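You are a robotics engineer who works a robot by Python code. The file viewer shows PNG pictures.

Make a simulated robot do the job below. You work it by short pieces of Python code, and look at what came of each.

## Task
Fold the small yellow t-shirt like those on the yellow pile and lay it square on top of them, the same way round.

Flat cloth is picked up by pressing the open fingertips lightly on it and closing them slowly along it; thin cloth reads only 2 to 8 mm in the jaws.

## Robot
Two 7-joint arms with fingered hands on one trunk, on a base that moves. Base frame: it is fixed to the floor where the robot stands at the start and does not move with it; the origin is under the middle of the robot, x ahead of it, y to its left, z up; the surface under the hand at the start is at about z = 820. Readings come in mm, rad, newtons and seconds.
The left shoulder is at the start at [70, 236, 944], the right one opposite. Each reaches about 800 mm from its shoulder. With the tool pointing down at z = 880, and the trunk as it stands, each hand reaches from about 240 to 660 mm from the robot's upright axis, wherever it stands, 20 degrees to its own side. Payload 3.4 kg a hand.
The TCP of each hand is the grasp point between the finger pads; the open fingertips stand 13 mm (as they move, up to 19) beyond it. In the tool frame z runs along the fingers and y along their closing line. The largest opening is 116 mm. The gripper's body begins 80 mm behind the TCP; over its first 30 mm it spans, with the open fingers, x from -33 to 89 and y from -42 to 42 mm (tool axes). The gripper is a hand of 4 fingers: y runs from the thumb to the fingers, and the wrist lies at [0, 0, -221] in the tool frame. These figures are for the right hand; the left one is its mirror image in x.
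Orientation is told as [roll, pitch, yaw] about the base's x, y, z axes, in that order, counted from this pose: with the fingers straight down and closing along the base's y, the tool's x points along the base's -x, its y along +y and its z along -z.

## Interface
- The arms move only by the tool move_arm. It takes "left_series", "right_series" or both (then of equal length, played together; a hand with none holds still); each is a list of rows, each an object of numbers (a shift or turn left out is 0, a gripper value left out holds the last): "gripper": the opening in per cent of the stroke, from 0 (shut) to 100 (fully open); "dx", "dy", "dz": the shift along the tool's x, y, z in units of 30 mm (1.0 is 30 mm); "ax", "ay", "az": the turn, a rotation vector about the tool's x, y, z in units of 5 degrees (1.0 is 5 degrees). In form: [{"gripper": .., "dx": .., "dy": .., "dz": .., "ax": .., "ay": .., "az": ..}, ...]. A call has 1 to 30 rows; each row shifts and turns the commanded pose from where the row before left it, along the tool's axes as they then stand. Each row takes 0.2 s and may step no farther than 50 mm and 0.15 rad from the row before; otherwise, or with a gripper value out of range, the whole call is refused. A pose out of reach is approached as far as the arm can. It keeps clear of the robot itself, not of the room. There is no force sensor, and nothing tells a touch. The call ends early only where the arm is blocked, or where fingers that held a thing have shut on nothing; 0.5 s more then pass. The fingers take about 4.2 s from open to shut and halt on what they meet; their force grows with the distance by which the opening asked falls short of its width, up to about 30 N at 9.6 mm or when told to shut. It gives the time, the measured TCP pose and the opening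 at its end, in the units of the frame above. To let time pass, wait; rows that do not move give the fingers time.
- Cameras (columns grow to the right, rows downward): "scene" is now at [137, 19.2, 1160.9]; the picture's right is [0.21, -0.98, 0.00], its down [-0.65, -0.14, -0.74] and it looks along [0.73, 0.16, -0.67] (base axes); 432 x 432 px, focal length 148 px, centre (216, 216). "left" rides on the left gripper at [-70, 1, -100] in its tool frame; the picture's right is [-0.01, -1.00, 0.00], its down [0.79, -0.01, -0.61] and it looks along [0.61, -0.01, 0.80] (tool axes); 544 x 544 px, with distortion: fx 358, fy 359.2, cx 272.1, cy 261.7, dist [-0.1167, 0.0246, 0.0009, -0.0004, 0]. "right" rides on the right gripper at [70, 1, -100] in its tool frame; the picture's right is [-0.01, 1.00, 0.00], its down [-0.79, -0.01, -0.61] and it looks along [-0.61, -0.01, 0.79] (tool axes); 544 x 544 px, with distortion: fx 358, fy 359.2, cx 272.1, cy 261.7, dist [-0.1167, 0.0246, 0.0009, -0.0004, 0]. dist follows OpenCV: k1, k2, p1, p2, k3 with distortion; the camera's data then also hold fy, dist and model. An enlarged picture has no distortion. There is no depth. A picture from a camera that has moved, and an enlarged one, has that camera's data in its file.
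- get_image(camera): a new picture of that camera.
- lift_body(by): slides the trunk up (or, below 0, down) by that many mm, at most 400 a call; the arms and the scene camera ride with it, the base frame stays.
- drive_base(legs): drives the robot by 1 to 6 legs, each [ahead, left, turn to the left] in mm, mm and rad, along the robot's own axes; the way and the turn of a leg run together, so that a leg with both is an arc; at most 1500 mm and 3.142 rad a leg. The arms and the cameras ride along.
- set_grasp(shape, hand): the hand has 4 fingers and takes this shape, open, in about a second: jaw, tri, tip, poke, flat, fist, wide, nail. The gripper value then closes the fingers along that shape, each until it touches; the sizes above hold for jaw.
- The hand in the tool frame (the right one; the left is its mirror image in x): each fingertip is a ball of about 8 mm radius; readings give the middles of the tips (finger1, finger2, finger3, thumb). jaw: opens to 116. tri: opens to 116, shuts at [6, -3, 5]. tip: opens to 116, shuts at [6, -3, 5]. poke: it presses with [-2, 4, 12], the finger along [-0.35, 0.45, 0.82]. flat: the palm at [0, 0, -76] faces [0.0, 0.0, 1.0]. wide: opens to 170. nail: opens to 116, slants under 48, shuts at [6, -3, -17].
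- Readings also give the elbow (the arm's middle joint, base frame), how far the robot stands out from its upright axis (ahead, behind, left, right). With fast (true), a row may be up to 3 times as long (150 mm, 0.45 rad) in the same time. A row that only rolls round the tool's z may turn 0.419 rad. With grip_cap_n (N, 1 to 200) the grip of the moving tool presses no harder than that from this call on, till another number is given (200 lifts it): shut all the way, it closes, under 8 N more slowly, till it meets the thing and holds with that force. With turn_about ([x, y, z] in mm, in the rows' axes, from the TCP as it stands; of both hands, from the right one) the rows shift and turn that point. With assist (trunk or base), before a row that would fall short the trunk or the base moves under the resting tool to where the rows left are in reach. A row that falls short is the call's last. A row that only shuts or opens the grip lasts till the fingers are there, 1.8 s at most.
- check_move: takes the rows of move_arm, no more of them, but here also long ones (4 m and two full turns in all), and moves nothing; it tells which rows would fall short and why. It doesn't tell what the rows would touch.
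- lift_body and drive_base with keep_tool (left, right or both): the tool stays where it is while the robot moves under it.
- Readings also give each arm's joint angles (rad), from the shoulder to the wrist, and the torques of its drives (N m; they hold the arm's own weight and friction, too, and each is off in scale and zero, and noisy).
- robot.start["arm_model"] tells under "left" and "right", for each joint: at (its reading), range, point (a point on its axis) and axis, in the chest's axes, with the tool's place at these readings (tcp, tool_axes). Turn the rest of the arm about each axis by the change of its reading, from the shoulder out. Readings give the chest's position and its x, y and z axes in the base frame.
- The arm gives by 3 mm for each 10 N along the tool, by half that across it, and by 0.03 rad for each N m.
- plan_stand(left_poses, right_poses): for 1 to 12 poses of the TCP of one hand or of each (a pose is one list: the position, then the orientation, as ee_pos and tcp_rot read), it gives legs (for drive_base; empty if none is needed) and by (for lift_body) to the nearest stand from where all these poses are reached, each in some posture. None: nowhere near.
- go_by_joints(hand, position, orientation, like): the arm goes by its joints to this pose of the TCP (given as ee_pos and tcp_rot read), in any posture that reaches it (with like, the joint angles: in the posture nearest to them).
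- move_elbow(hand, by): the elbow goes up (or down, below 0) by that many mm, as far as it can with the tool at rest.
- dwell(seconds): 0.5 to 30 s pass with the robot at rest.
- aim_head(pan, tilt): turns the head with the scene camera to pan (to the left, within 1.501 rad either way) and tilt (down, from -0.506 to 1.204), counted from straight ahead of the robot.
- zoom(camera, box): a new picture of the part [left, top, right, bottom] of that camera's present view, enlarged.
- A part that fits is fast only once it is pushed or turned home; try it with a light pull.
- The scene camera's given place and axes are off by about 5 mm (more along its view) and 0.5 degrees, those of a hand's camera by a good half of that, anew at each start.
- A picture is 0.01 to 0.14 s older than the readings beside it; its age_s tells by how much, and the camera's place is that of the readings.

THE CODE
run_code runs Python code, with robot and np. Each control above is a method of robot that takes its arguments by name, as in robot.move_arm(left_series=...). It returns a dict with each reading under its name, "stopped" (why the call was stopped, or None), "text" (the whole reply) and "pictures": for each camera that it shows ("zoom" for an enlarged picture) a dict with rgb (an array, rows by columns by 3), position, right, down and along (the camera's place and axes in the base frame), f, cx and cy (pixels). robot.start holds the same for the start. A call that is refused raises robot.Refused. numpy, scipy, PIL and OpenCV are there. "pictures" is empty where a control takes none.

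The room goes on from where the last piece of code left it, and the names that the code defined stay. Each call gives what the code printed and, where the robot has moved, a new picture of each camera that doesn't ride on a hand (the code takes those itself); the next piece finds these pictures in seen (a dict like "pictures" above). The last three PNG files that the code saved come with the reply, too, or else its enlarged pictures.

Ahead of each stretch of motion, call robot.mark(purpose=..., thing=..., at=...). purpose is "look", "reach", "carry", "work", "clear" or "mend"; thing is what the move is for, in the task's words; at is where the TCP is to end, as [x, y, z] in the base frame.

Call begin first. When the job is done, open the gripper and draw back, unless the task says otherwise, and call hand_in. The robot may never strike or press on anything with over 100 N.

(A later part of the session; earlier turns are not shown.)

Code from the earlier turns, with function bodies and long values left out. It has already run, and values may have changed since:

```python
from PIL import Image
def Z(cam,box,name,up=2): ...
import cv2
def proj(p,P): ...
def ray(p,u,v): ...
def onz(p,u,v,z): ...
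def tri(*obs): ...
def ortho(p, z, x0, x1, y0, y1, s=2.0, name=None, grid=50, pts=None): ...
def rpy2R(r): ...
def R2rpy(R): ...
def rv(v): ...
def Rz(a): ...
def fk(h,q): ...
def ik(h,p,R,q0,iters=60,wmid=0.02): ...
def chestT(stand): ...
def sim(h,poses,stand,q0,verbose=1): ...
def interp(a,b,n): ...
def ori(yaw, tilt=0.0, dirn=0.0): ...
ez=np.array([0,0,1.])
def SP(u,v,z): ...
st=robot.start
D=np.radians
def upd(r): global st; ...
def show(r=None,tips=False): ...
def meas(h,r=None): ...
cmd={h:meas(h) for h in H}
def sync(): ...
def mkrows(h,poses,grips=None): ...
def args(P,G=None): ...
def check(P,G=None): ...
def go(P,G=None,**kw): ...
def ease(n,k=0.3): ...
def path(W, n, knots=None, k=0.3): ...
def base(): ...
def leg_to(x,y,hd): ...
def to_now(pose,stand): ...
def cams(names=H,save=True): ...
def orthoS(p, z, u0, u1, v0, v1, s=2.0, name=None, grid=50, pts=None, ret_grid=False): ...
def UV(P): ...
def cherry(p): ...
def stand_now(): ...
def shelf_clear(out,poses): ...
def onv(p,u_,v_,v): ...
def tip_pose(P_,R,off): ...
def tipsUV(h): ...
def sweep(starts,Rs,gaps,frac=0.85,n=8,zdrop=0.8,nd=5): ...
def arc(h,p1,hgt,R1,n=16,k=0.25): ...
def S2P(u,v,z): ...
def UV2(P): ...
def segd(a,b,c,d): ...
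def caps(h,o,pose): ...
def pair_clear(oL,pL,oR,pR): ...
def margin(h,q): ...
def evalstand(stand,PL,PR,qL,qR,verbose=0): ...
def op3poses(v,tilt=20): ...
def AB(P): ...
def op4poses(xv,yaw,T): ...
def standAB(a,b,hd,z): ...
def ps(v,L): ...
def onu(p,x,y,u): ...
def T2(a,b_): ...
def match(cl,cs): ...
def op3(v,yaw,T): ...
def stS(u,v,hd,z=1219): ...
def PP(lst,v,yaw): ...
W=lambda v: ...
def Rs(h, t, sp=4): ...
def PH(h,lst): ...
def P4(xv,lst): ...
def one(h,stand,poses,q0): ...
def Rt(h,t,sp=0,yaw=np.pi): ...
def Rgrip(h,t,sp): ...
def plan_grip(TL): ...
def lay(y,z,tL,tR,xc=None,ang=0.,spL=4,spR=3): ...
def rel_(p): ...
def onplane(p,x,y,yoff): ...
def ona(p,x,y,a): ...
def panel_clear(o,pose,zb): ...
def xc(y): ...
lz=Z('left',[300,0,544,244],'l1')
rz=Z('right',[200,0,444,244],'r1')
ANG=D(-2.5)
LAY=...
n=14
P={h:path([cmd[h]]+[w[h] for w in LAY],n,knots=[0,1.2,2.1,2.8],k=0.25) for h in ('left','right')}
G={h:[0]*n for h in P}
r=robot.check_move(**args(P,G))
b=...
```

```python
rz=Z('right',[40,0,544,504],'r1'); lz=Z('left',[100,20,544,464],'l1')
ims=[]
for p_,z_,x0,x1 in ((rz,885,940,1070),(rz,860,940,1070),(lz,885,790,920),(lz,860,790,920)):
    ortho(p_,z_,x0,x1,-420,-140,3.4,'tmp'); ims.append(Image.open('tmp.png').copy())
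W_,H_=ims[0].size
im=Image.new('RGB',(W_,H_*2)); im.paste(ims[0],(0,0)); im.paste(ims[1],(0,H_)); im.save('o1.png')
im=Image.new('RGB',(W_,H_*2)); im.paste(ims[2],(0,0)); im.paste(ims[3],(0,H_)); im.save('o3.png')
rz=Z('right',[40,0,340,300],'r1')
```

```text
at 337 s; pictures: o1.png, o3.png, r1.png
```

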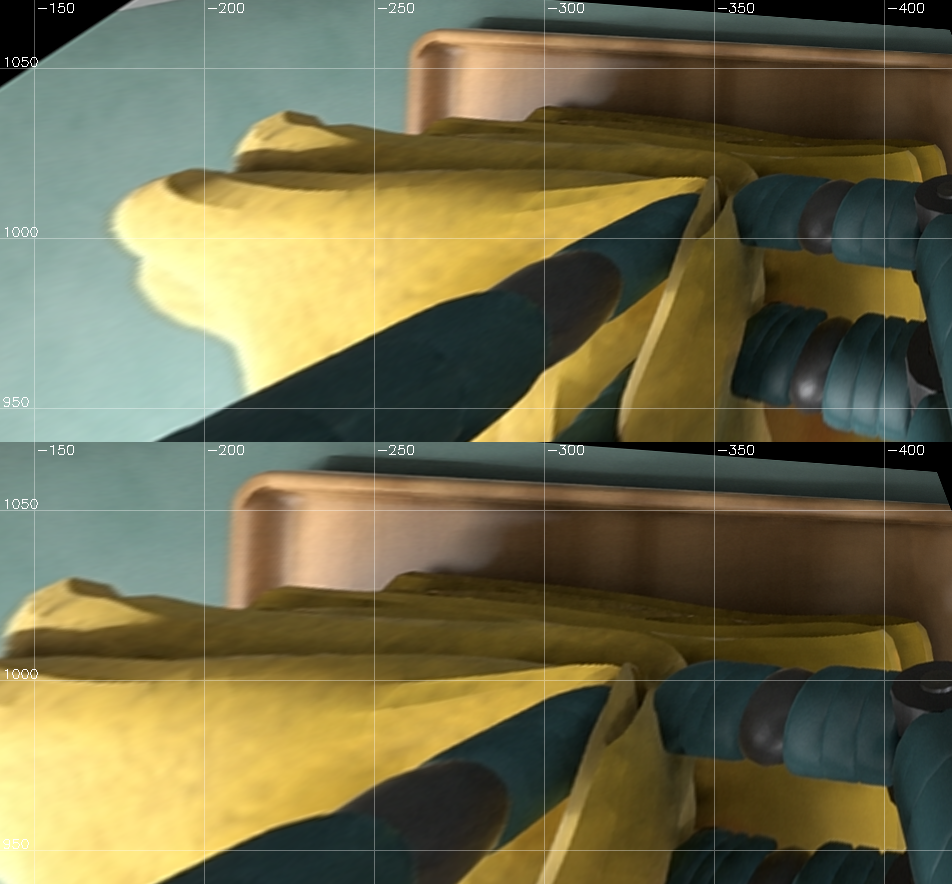

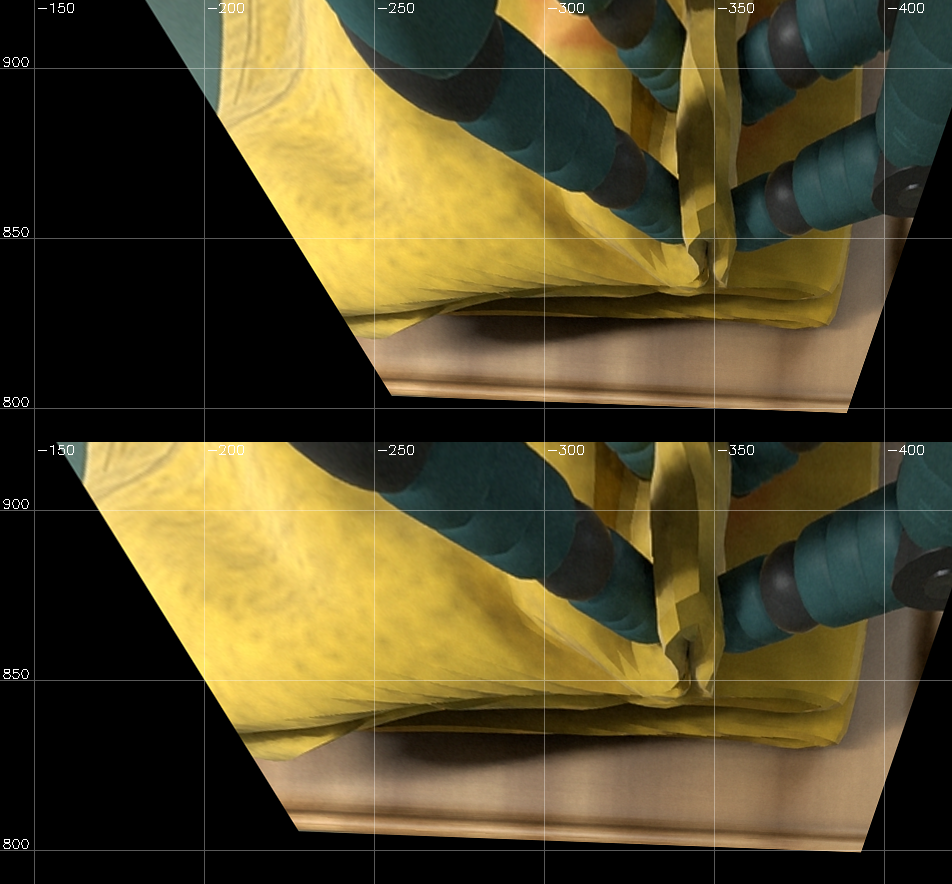

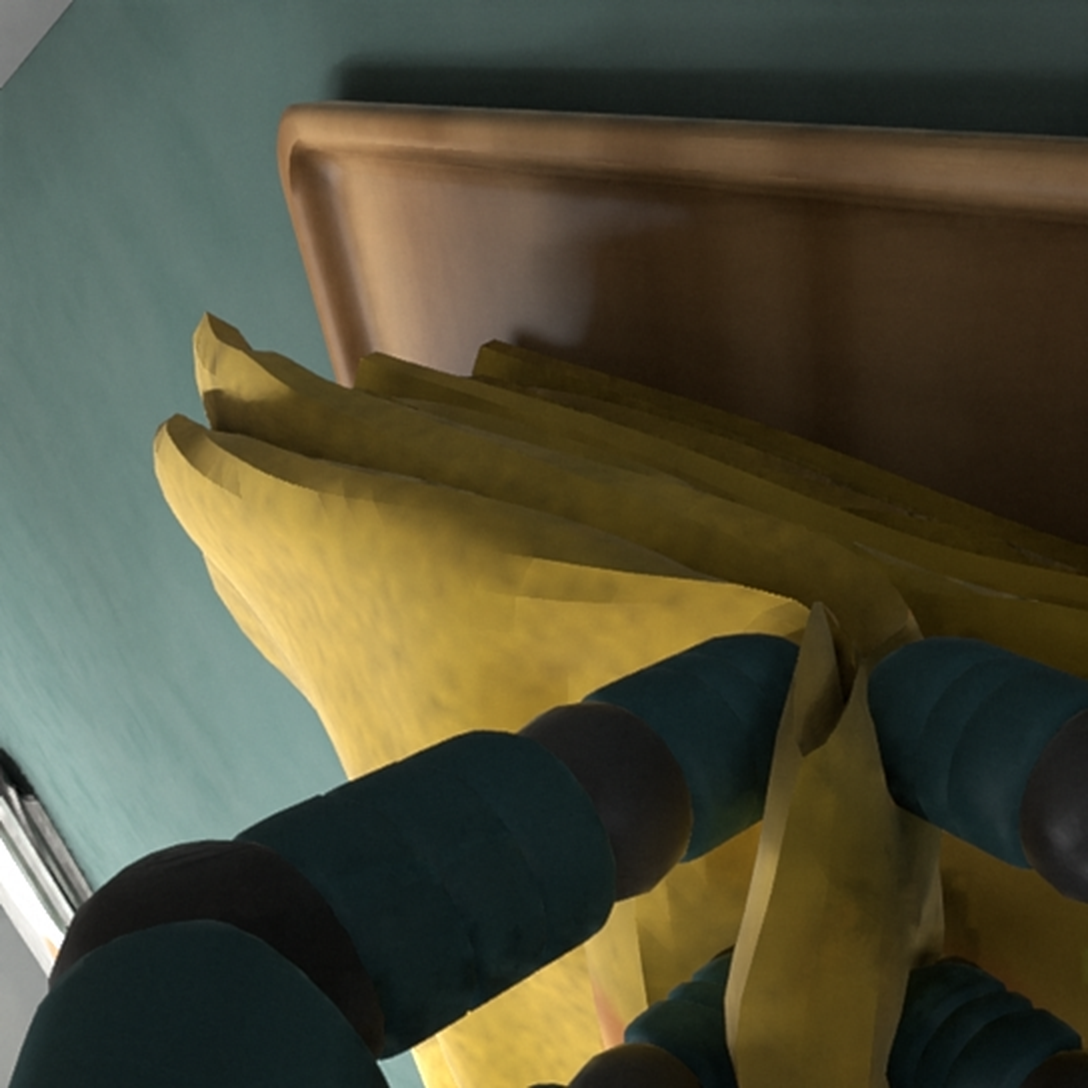

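```python
ANG=D(-2.0)
fin=lay(-369.5,881,13,42,929.5,ANG,spL=2,spR=2)
robot.mark(purpose='carry',thing='small yellow t-shirt',at=fin['right'][0].tolist())
n=5
P={h:path([cmd[h],fin[h]],n,k=0.4) for h in fin}; G={h:[0]*n for h in fin}
r=robot.check_move(**args(P,G)); print(r['text'][:30])
if 'every row is in reach' in r['text']:
    go(P,G); b=Z('scene',[195,215,290,310],'b'); ortho(b,880,780,1070,-450,-120,3.2,'o1'); c=cams()
# release plan
ey_=np.array([0,-1.,0]); P={};G={}
for h in fin:
    p0,R0_=fin[h]; yl=R0_[:,1]*np.sign(R0_[:,1]@ey_)   # toward the outer (lower) fingers
    A=[];g=[]
    for gg,s_ in ((14,0),(18,1),(22,3),(26,6),(28,11),(28,18),(28,26),(28,34)):
        o_=(gg-12)/2
        q_=p0+ey_*s_+(yl*o_*0.8 if h=='left' else -yl*o_*0.25+ey_*o_*0.6)+ez*(o_*0.35+s_*0.12)
        Rr=R0_ if h=='right' else Rz(ANG)@Rt('left',13-5*s_/34,2)
        A.append((q_,Rr)); g.append(gg)
    Re=Rz(ANG)@Rt(h,4 if h=='left' else 36,2)
    A+=path([A[-1],(A[-1][0]+ey_*8+ez*18,A[-1][1]),(A[-1][0]+ey_*8+ez*55,Re)],6); g+=[28,29,30,31,32,32]
    P[h]=A;G[h]=g
    for (p,Rr),gg in list(zip(A,g))[::2]:
        yl=Rr[:,1]*np.sign(Rr[:,1]@ey_); print(h,'upper',(p+Rr[:,2]*5-yl*(gg/2+8)).round(0),'lower',(p+Rr[:,2]*5+yl*(gg/2+8)).round(0))
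r=robot.check_move(**args(P,G)); print(r['text'][:400])
```

```text
every row is in reach
left fin
left res [0.3 0.6 0.6] rot [0.007, 0.005, 0.001] gap 14.0
right res [ 0.3 -0.5  0.2] rot [0.004, 0.002, -0.006] gap 15.7
left upper [ 868. -354.  887.] lower [ 867. -383.  881.]
left upper [ 868. -356.  889.] lower [ 867. -393.  881.]
left upper [ 868. -364.  891.] lower [ 867. -407.  882.]
left upper [ 868. -379.  892.] lower [ 867. -422.  885.]
left upper [ 868. -390.  897.] lower [ 867. -433.  890.]
left upper [ 868. -394.  918.] lower [ 867. -440.  913.]
left upper [ 868. -393.  941.] lower [ 867. -441.  937.]
right upper [ 992. -363.  894.] lower [ 990. -385.  874.]
right upper [ 992. -365.  899.] lower [ 990. -393.  873.]
right upper [ 992. -372.  903.] lower [ 990. -404.  874.]
right upper [ 992. -387.  905.] lower [ 990. -419.  876.]
right upper [ 992. -397.  910.] lower [ 990. -430.  881.]
right upper [ 992. -402.  933.] lower [ 990. -436.  903.]
right upper [ 992. -400.  955.] lower [ 990. -439.  927.]
every row is in reach
left fingertips at the last pose, as now bent (base frame): [[848.0, -426.0, 945.0], [886.0, -426.0, 947.0], [887.0, -408.0, 947.0], [849.0, -407.0, 947.0]]
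right fingertips at the last pose, as now bent (base frame): [[1010.0, -428.0, 946.0], [972.0, -427.0, 945.0], [973.0, -409.0, 955.0], [1010.0, -413.0, 954.0]]
at 338 s; pictures: scene, b.png, o1.png, hands.png
```

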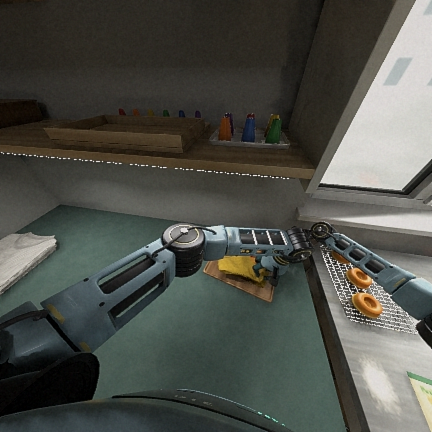

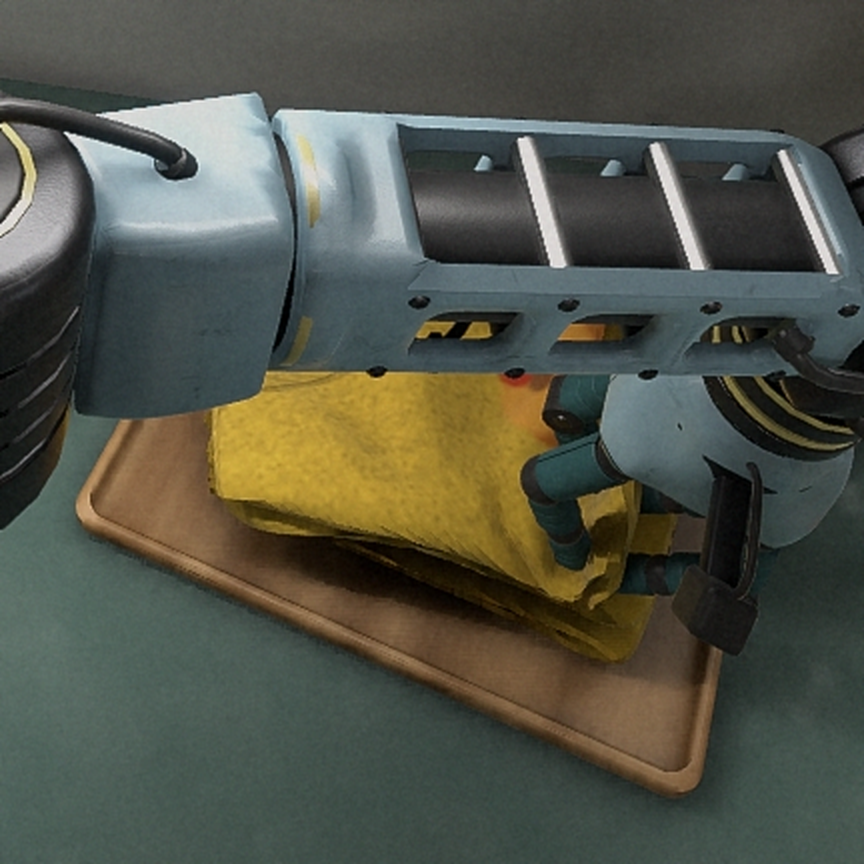

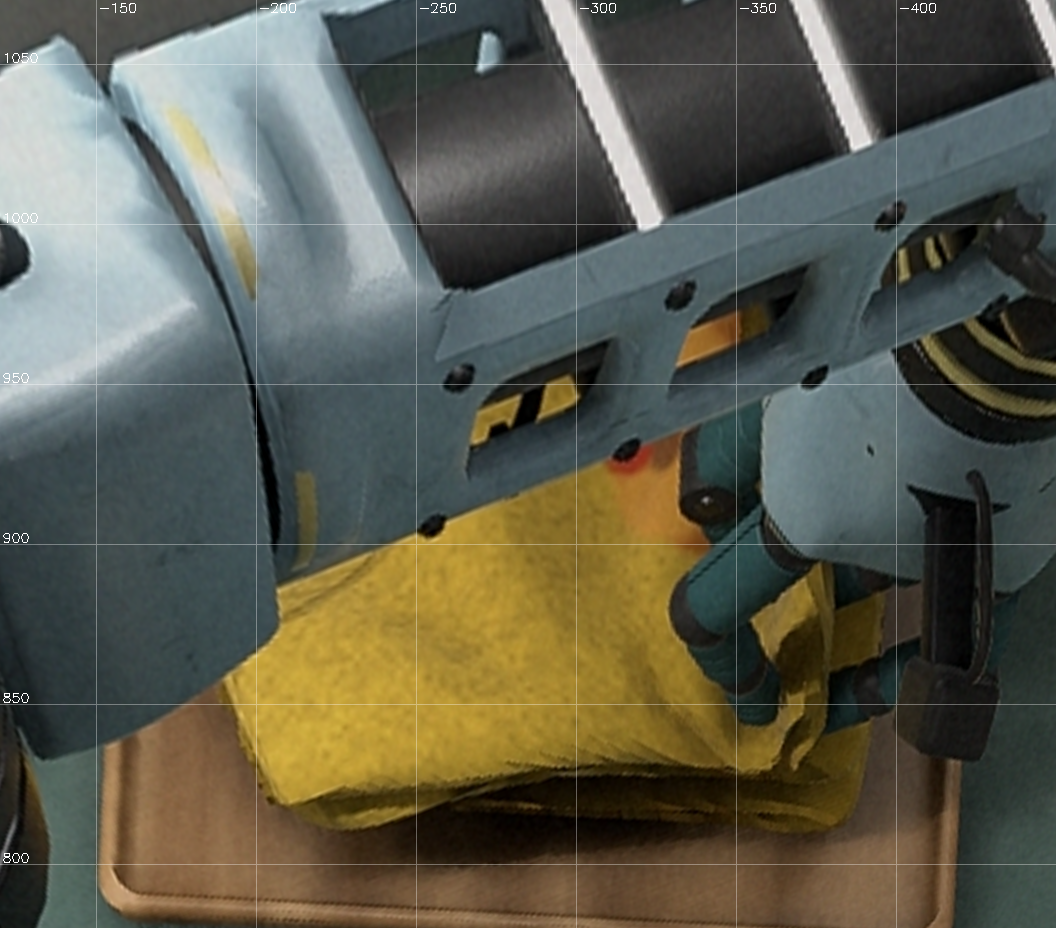

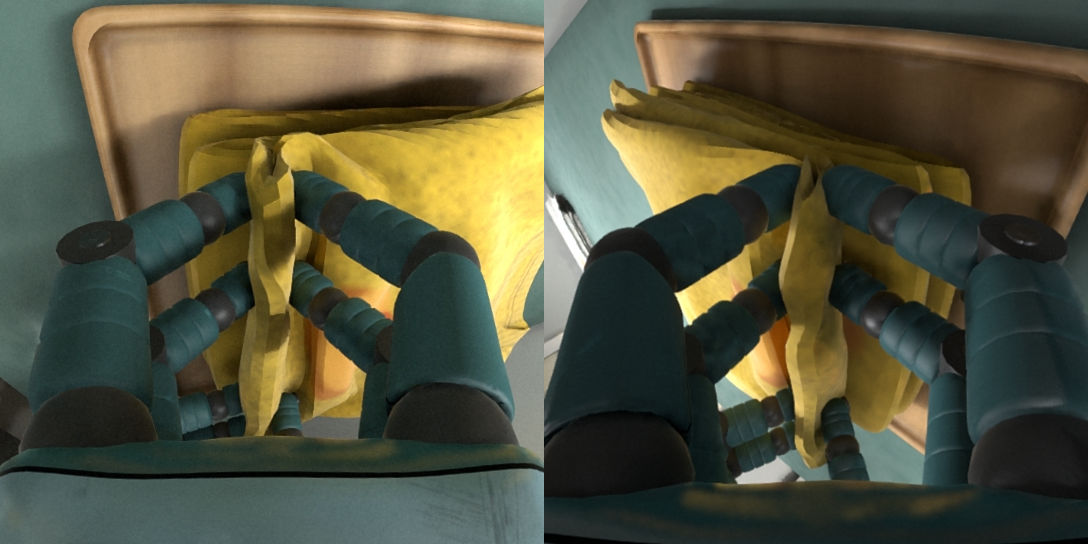

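```python
robot.mark(purpose='clear',thing='small yellow t-shirt',at=P['right'][-1][0].tolist())
go(P,G); show(); c=cams(); b=Z('scene',[195,215,290,310],'b')
```

```text
left res [-0.3  0.1 -0.1] rot [0.002, -0.003, 0.003] gap 29.7
right res [ 0.3 -0.4 -1.1] rot [0.002, 0.002, -0.004] gap 31.1
t 342.5 stopped None base [401.6, -345.0, 0.168] chest [408.4, -350.7, 1218.8]
left [ 867.2 -417.3  949.1] [-0.072, 0.038, 3.11] gap 29.7 q [ 1.42 -0.3  -1.54  0.99 -1.8   1.6   2.67] elb [698.0, -170.0, 1182.0]
right [ 991.4 -422.7  949.1] [-0.63, -0.037, 3.103] gap 31.1 q [ 1.21  0.83 -1.3   1.36 -1.28  1.15 -0.98] elb [735.0, -719.0, 1153.0]
at 342 s; pictures: scene, hands.png, b.png
```

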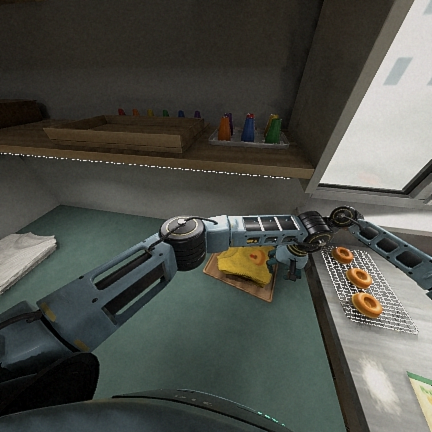

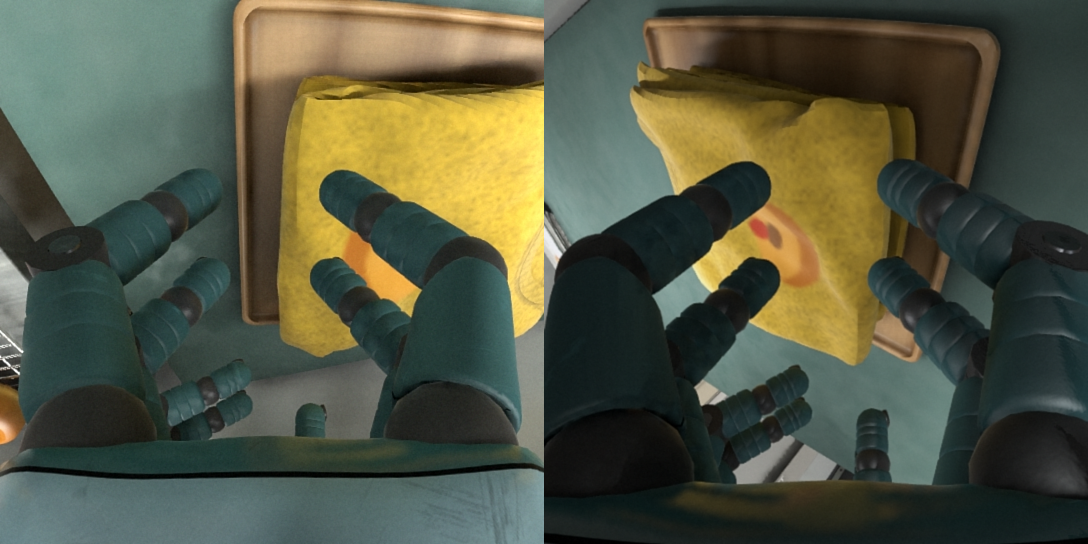

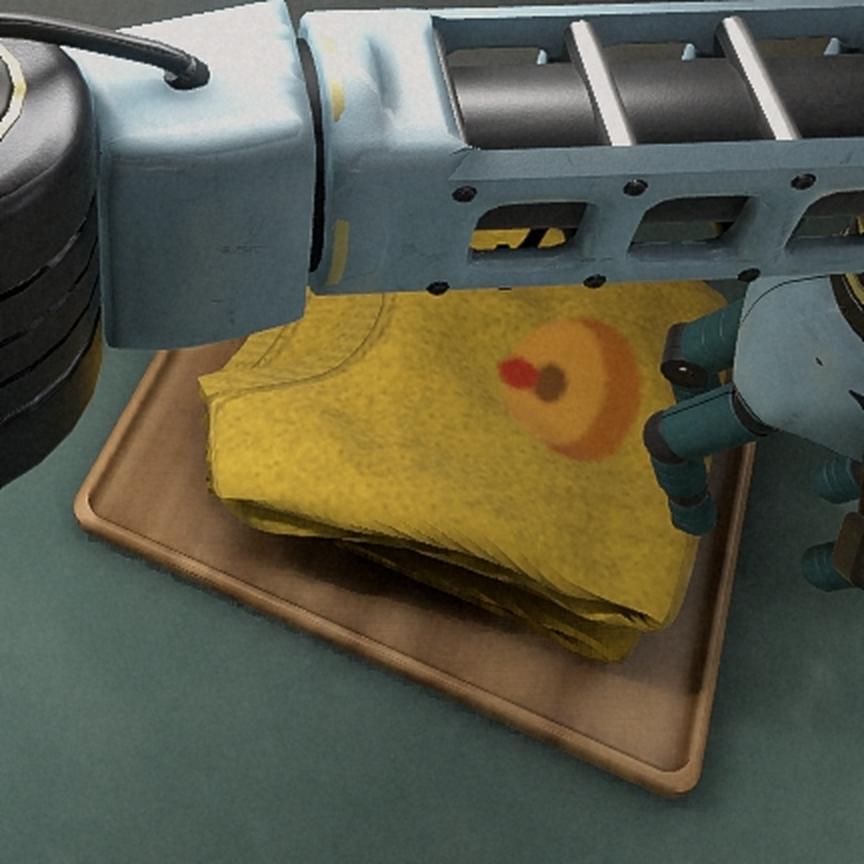

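```python
rz=Z('right',[60,20,440,400],'r1'); lz=Z('left',[200,40,544,384],'l1')
ortho(rz,878,800,1060,-440,-140,3.2,'o1'); ortho(lz,878,800,1060,-440,-140,3.2,'o3')
rz=Z('right',[60,20,440,400],'r1')
```

```text
at 342 s; pictures: o1.png, o3.png, r1.png
```

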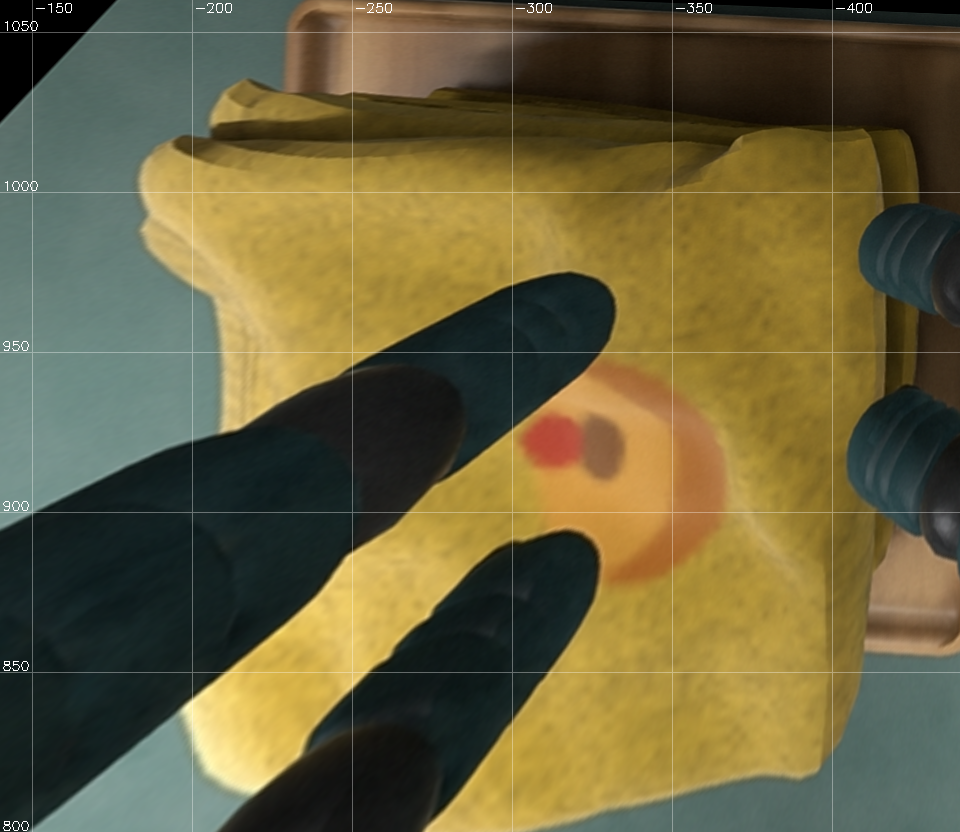

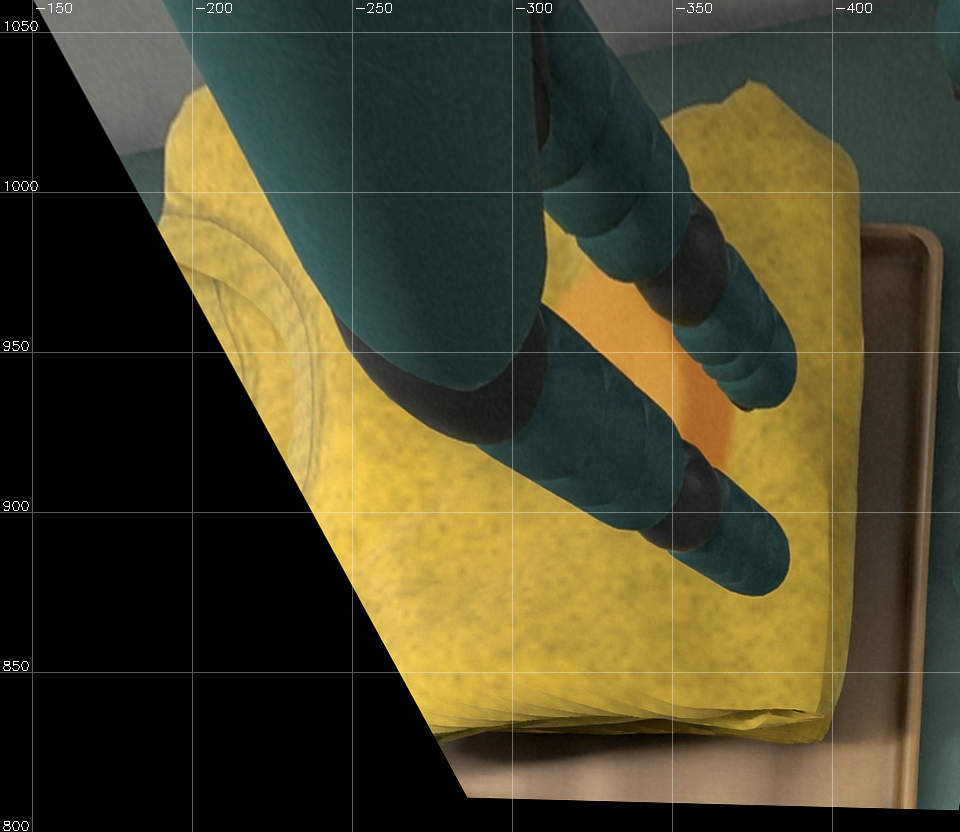

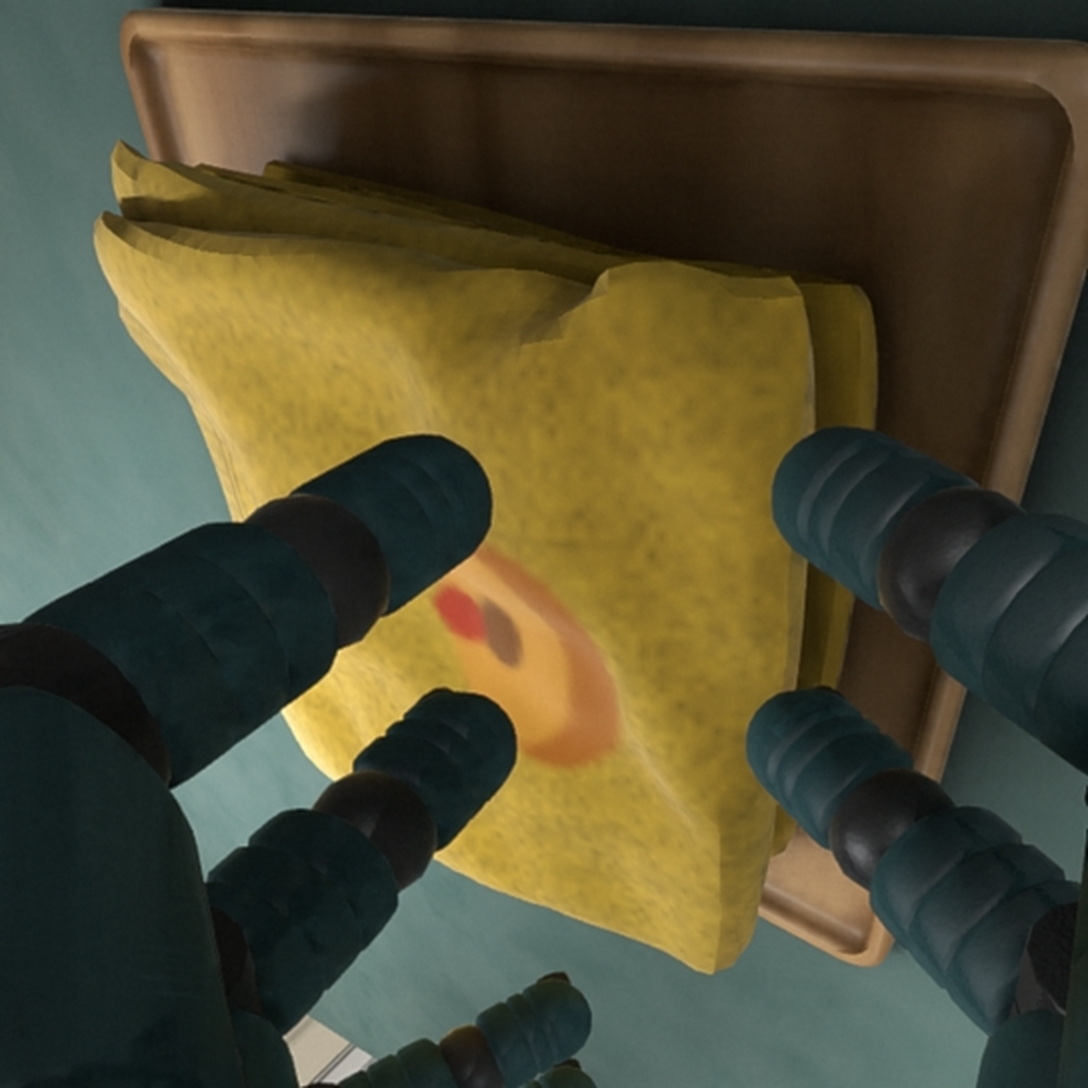

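```python
el=np.array([690,-110,955.]); er=np.array([735,-520,955.])
robot.mark(purpose='clear',thing='small yellow t-shirt',at=er.tolist())
n=14
P={'left':path([cmd['left'],(np.array([790,-350,955.]),ori(np.pi-D(4))),(el,ori(np.pi-D(20)))],n,knots=[0,1,2.6]),
   'right':path([cmd['right'],(np.array([890,-490,955.]),Rt('right',24,0)),(er,Rt('right',4,0))],n,knots=[0,1,2.1])}
G={h:list(np.linspace(36,90,n)) for h in P}
qR=np.array(st['right_joint angles']); qL=np.array(st['left_joint angles'])
print(evalstand(stand_now(),P['left'],P['right'],qL,qR))
r=robot.check_move(**args(P,G)); print(r['text'][:200])
if 'every row is in reach' in r['text']:
    go(P,G); show(); b=Z('scene',[195,215,290,310],'b'); ortho(b,882,790,1070,-450,-120,3.2,'o1')
```

```text
(17, np.float64(0.03), 46, 30)
right hand would fall short: row 14 (row 14: joint 4 at its end (1 is at the shoulder); short by 8.0 mm and 0.017 rad; the last pose is in reach with the trunk moved by 50.0 mm; with assist the robot
at 342 s; pictures: scene
```

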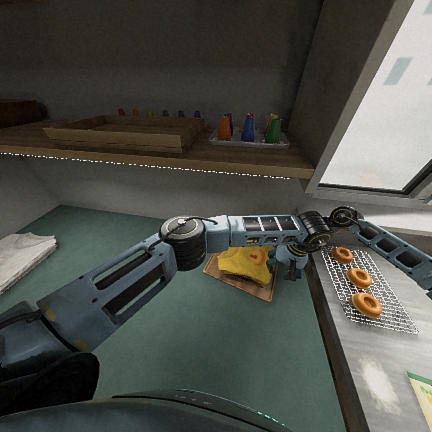

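```python
er=np.array([775,-550,955.])
robot.mark(purpose='clear',thing='small yellow t-shirt',at=er.tolist())
P['right']=path([cmd['right'],(np.array([900,-495,955.]),Rt('right',24,0)),(er,Rt('right',4,0))],n,knots=[0,1,2.1])
print(evalstand(stand_now(),P['left'],P['right'],qL,qR))
r=robot.check_move(**args(P,G)); print(r['text'][:200])
if 'every row is in reach' in r['text']:
    go(P,G); show(); b=Z('scene',[195,215,290,310],'b'); ortho(b,882,790,1070,-450,-120,3.2,'o1')
```

```text
(0, np.float64(0.09), 46, 30)
every row is in reach
left fingertips at the last pose, as now bent (base frame): [[664.0, -126.0, 950.0], [700.0, -139.0, 950.0], [716.0, -95.0, 950.0], [681.0, -81.0, 950.0]]
right fingertips at the
left res [ 0.4  0.1 -0.1] rot [0.003, -0.001, -0.002] gap 88.5
right res [ 0.1  0.  -0.7] rot [0.0, -0.0, -0.004] gap 91.0
t 346.7 stopped None base [401.6, -345.0, 0.168] chest [406.4, -349.4, 1219.4]
left [ 690.4 -109.9  954.9] [-0.003, 0.0, 2.791] gap 88.5 q [ 1.32  1.13 -1.49  2.42 -1.75  1.56  2.34] elb [531.0, 150.0, 1187.0]
right [ 775.1 -550.   954.3] [-0.07, 0.0, 3.138] gap 91.0 q [ 1.23  1.45 -1.39  2.4  -1.69  1.43 -0.45] elb [616.0, -825.0, 1204.0]
at 347 s; pictures: scene, b.png, o1.png
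```

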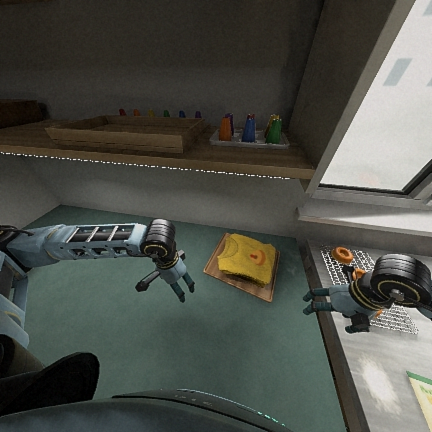

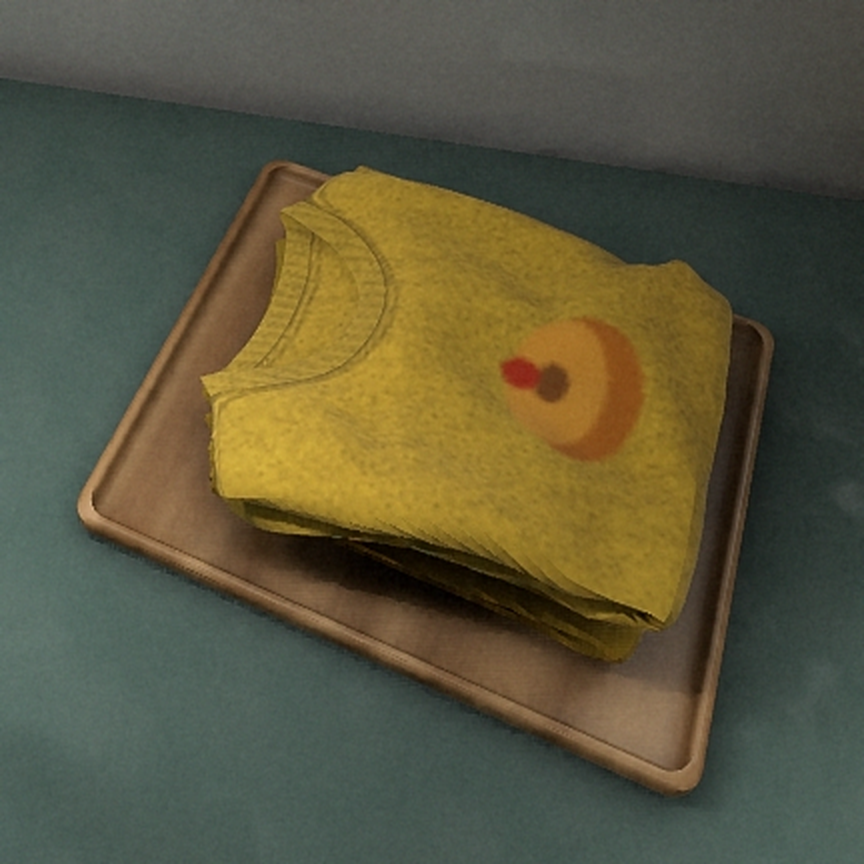

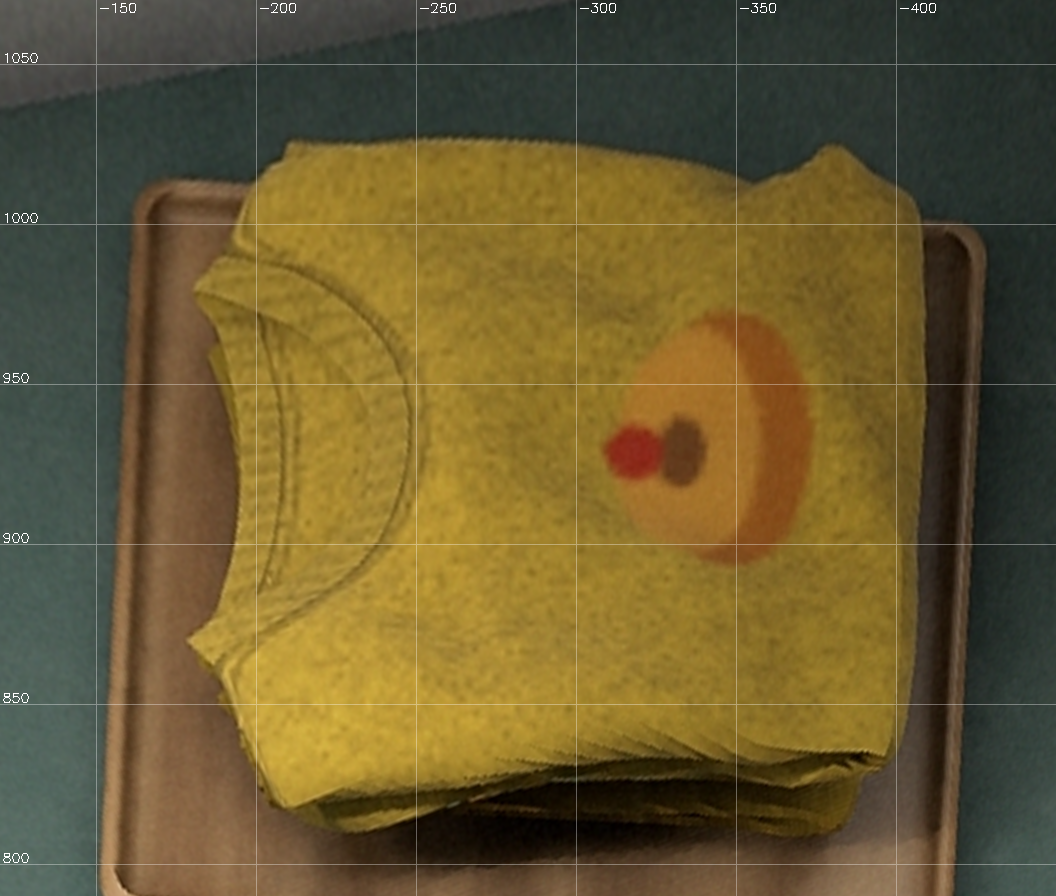

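```python
b2=Z('scene',[195,215,290,310],'b')
print('change',np.abs(cv2.GaussianBlur(b2['rgb'],(0,0),3).astype(float)-cv2.GaussianBlur(b['rgb'],(0,0),3).astype(float)).max())
Z('scene',[0,0,432,432],'s1'); c=cams()
```

```text
change 2.0
at 347 s; pictures: b.png, s1.png, hands.png
```

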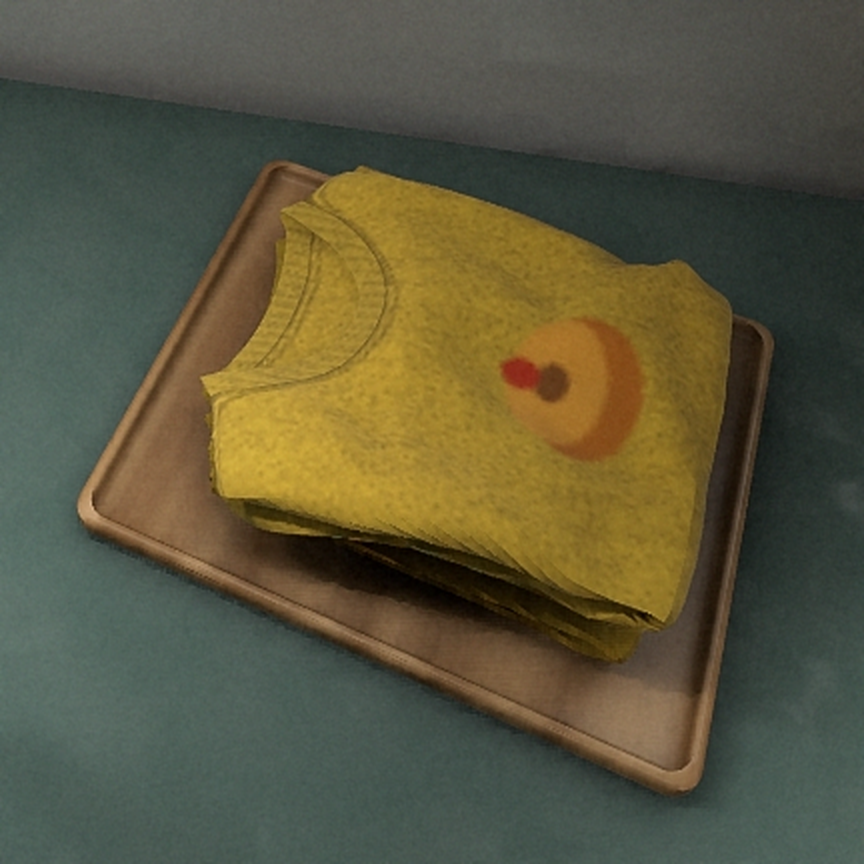

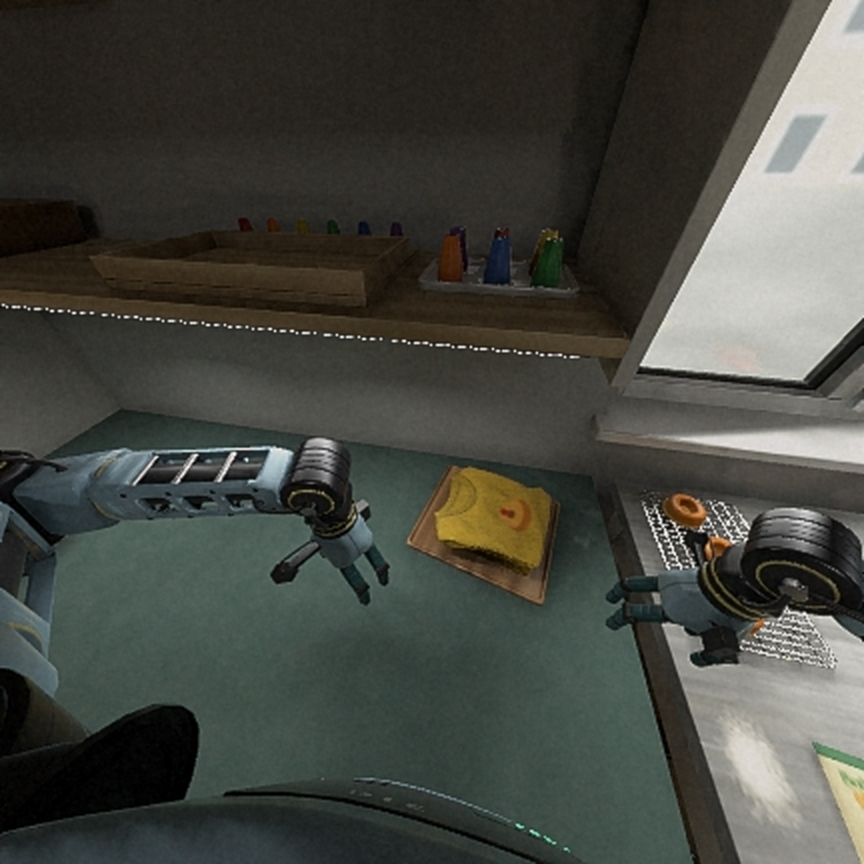

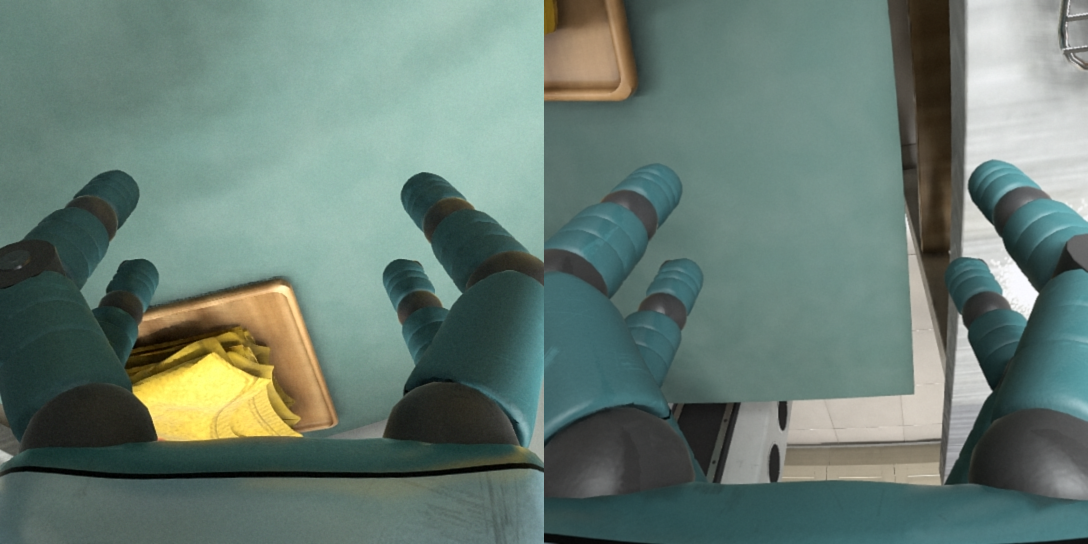

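Request:
hand_in()

```text
Handed in.
```

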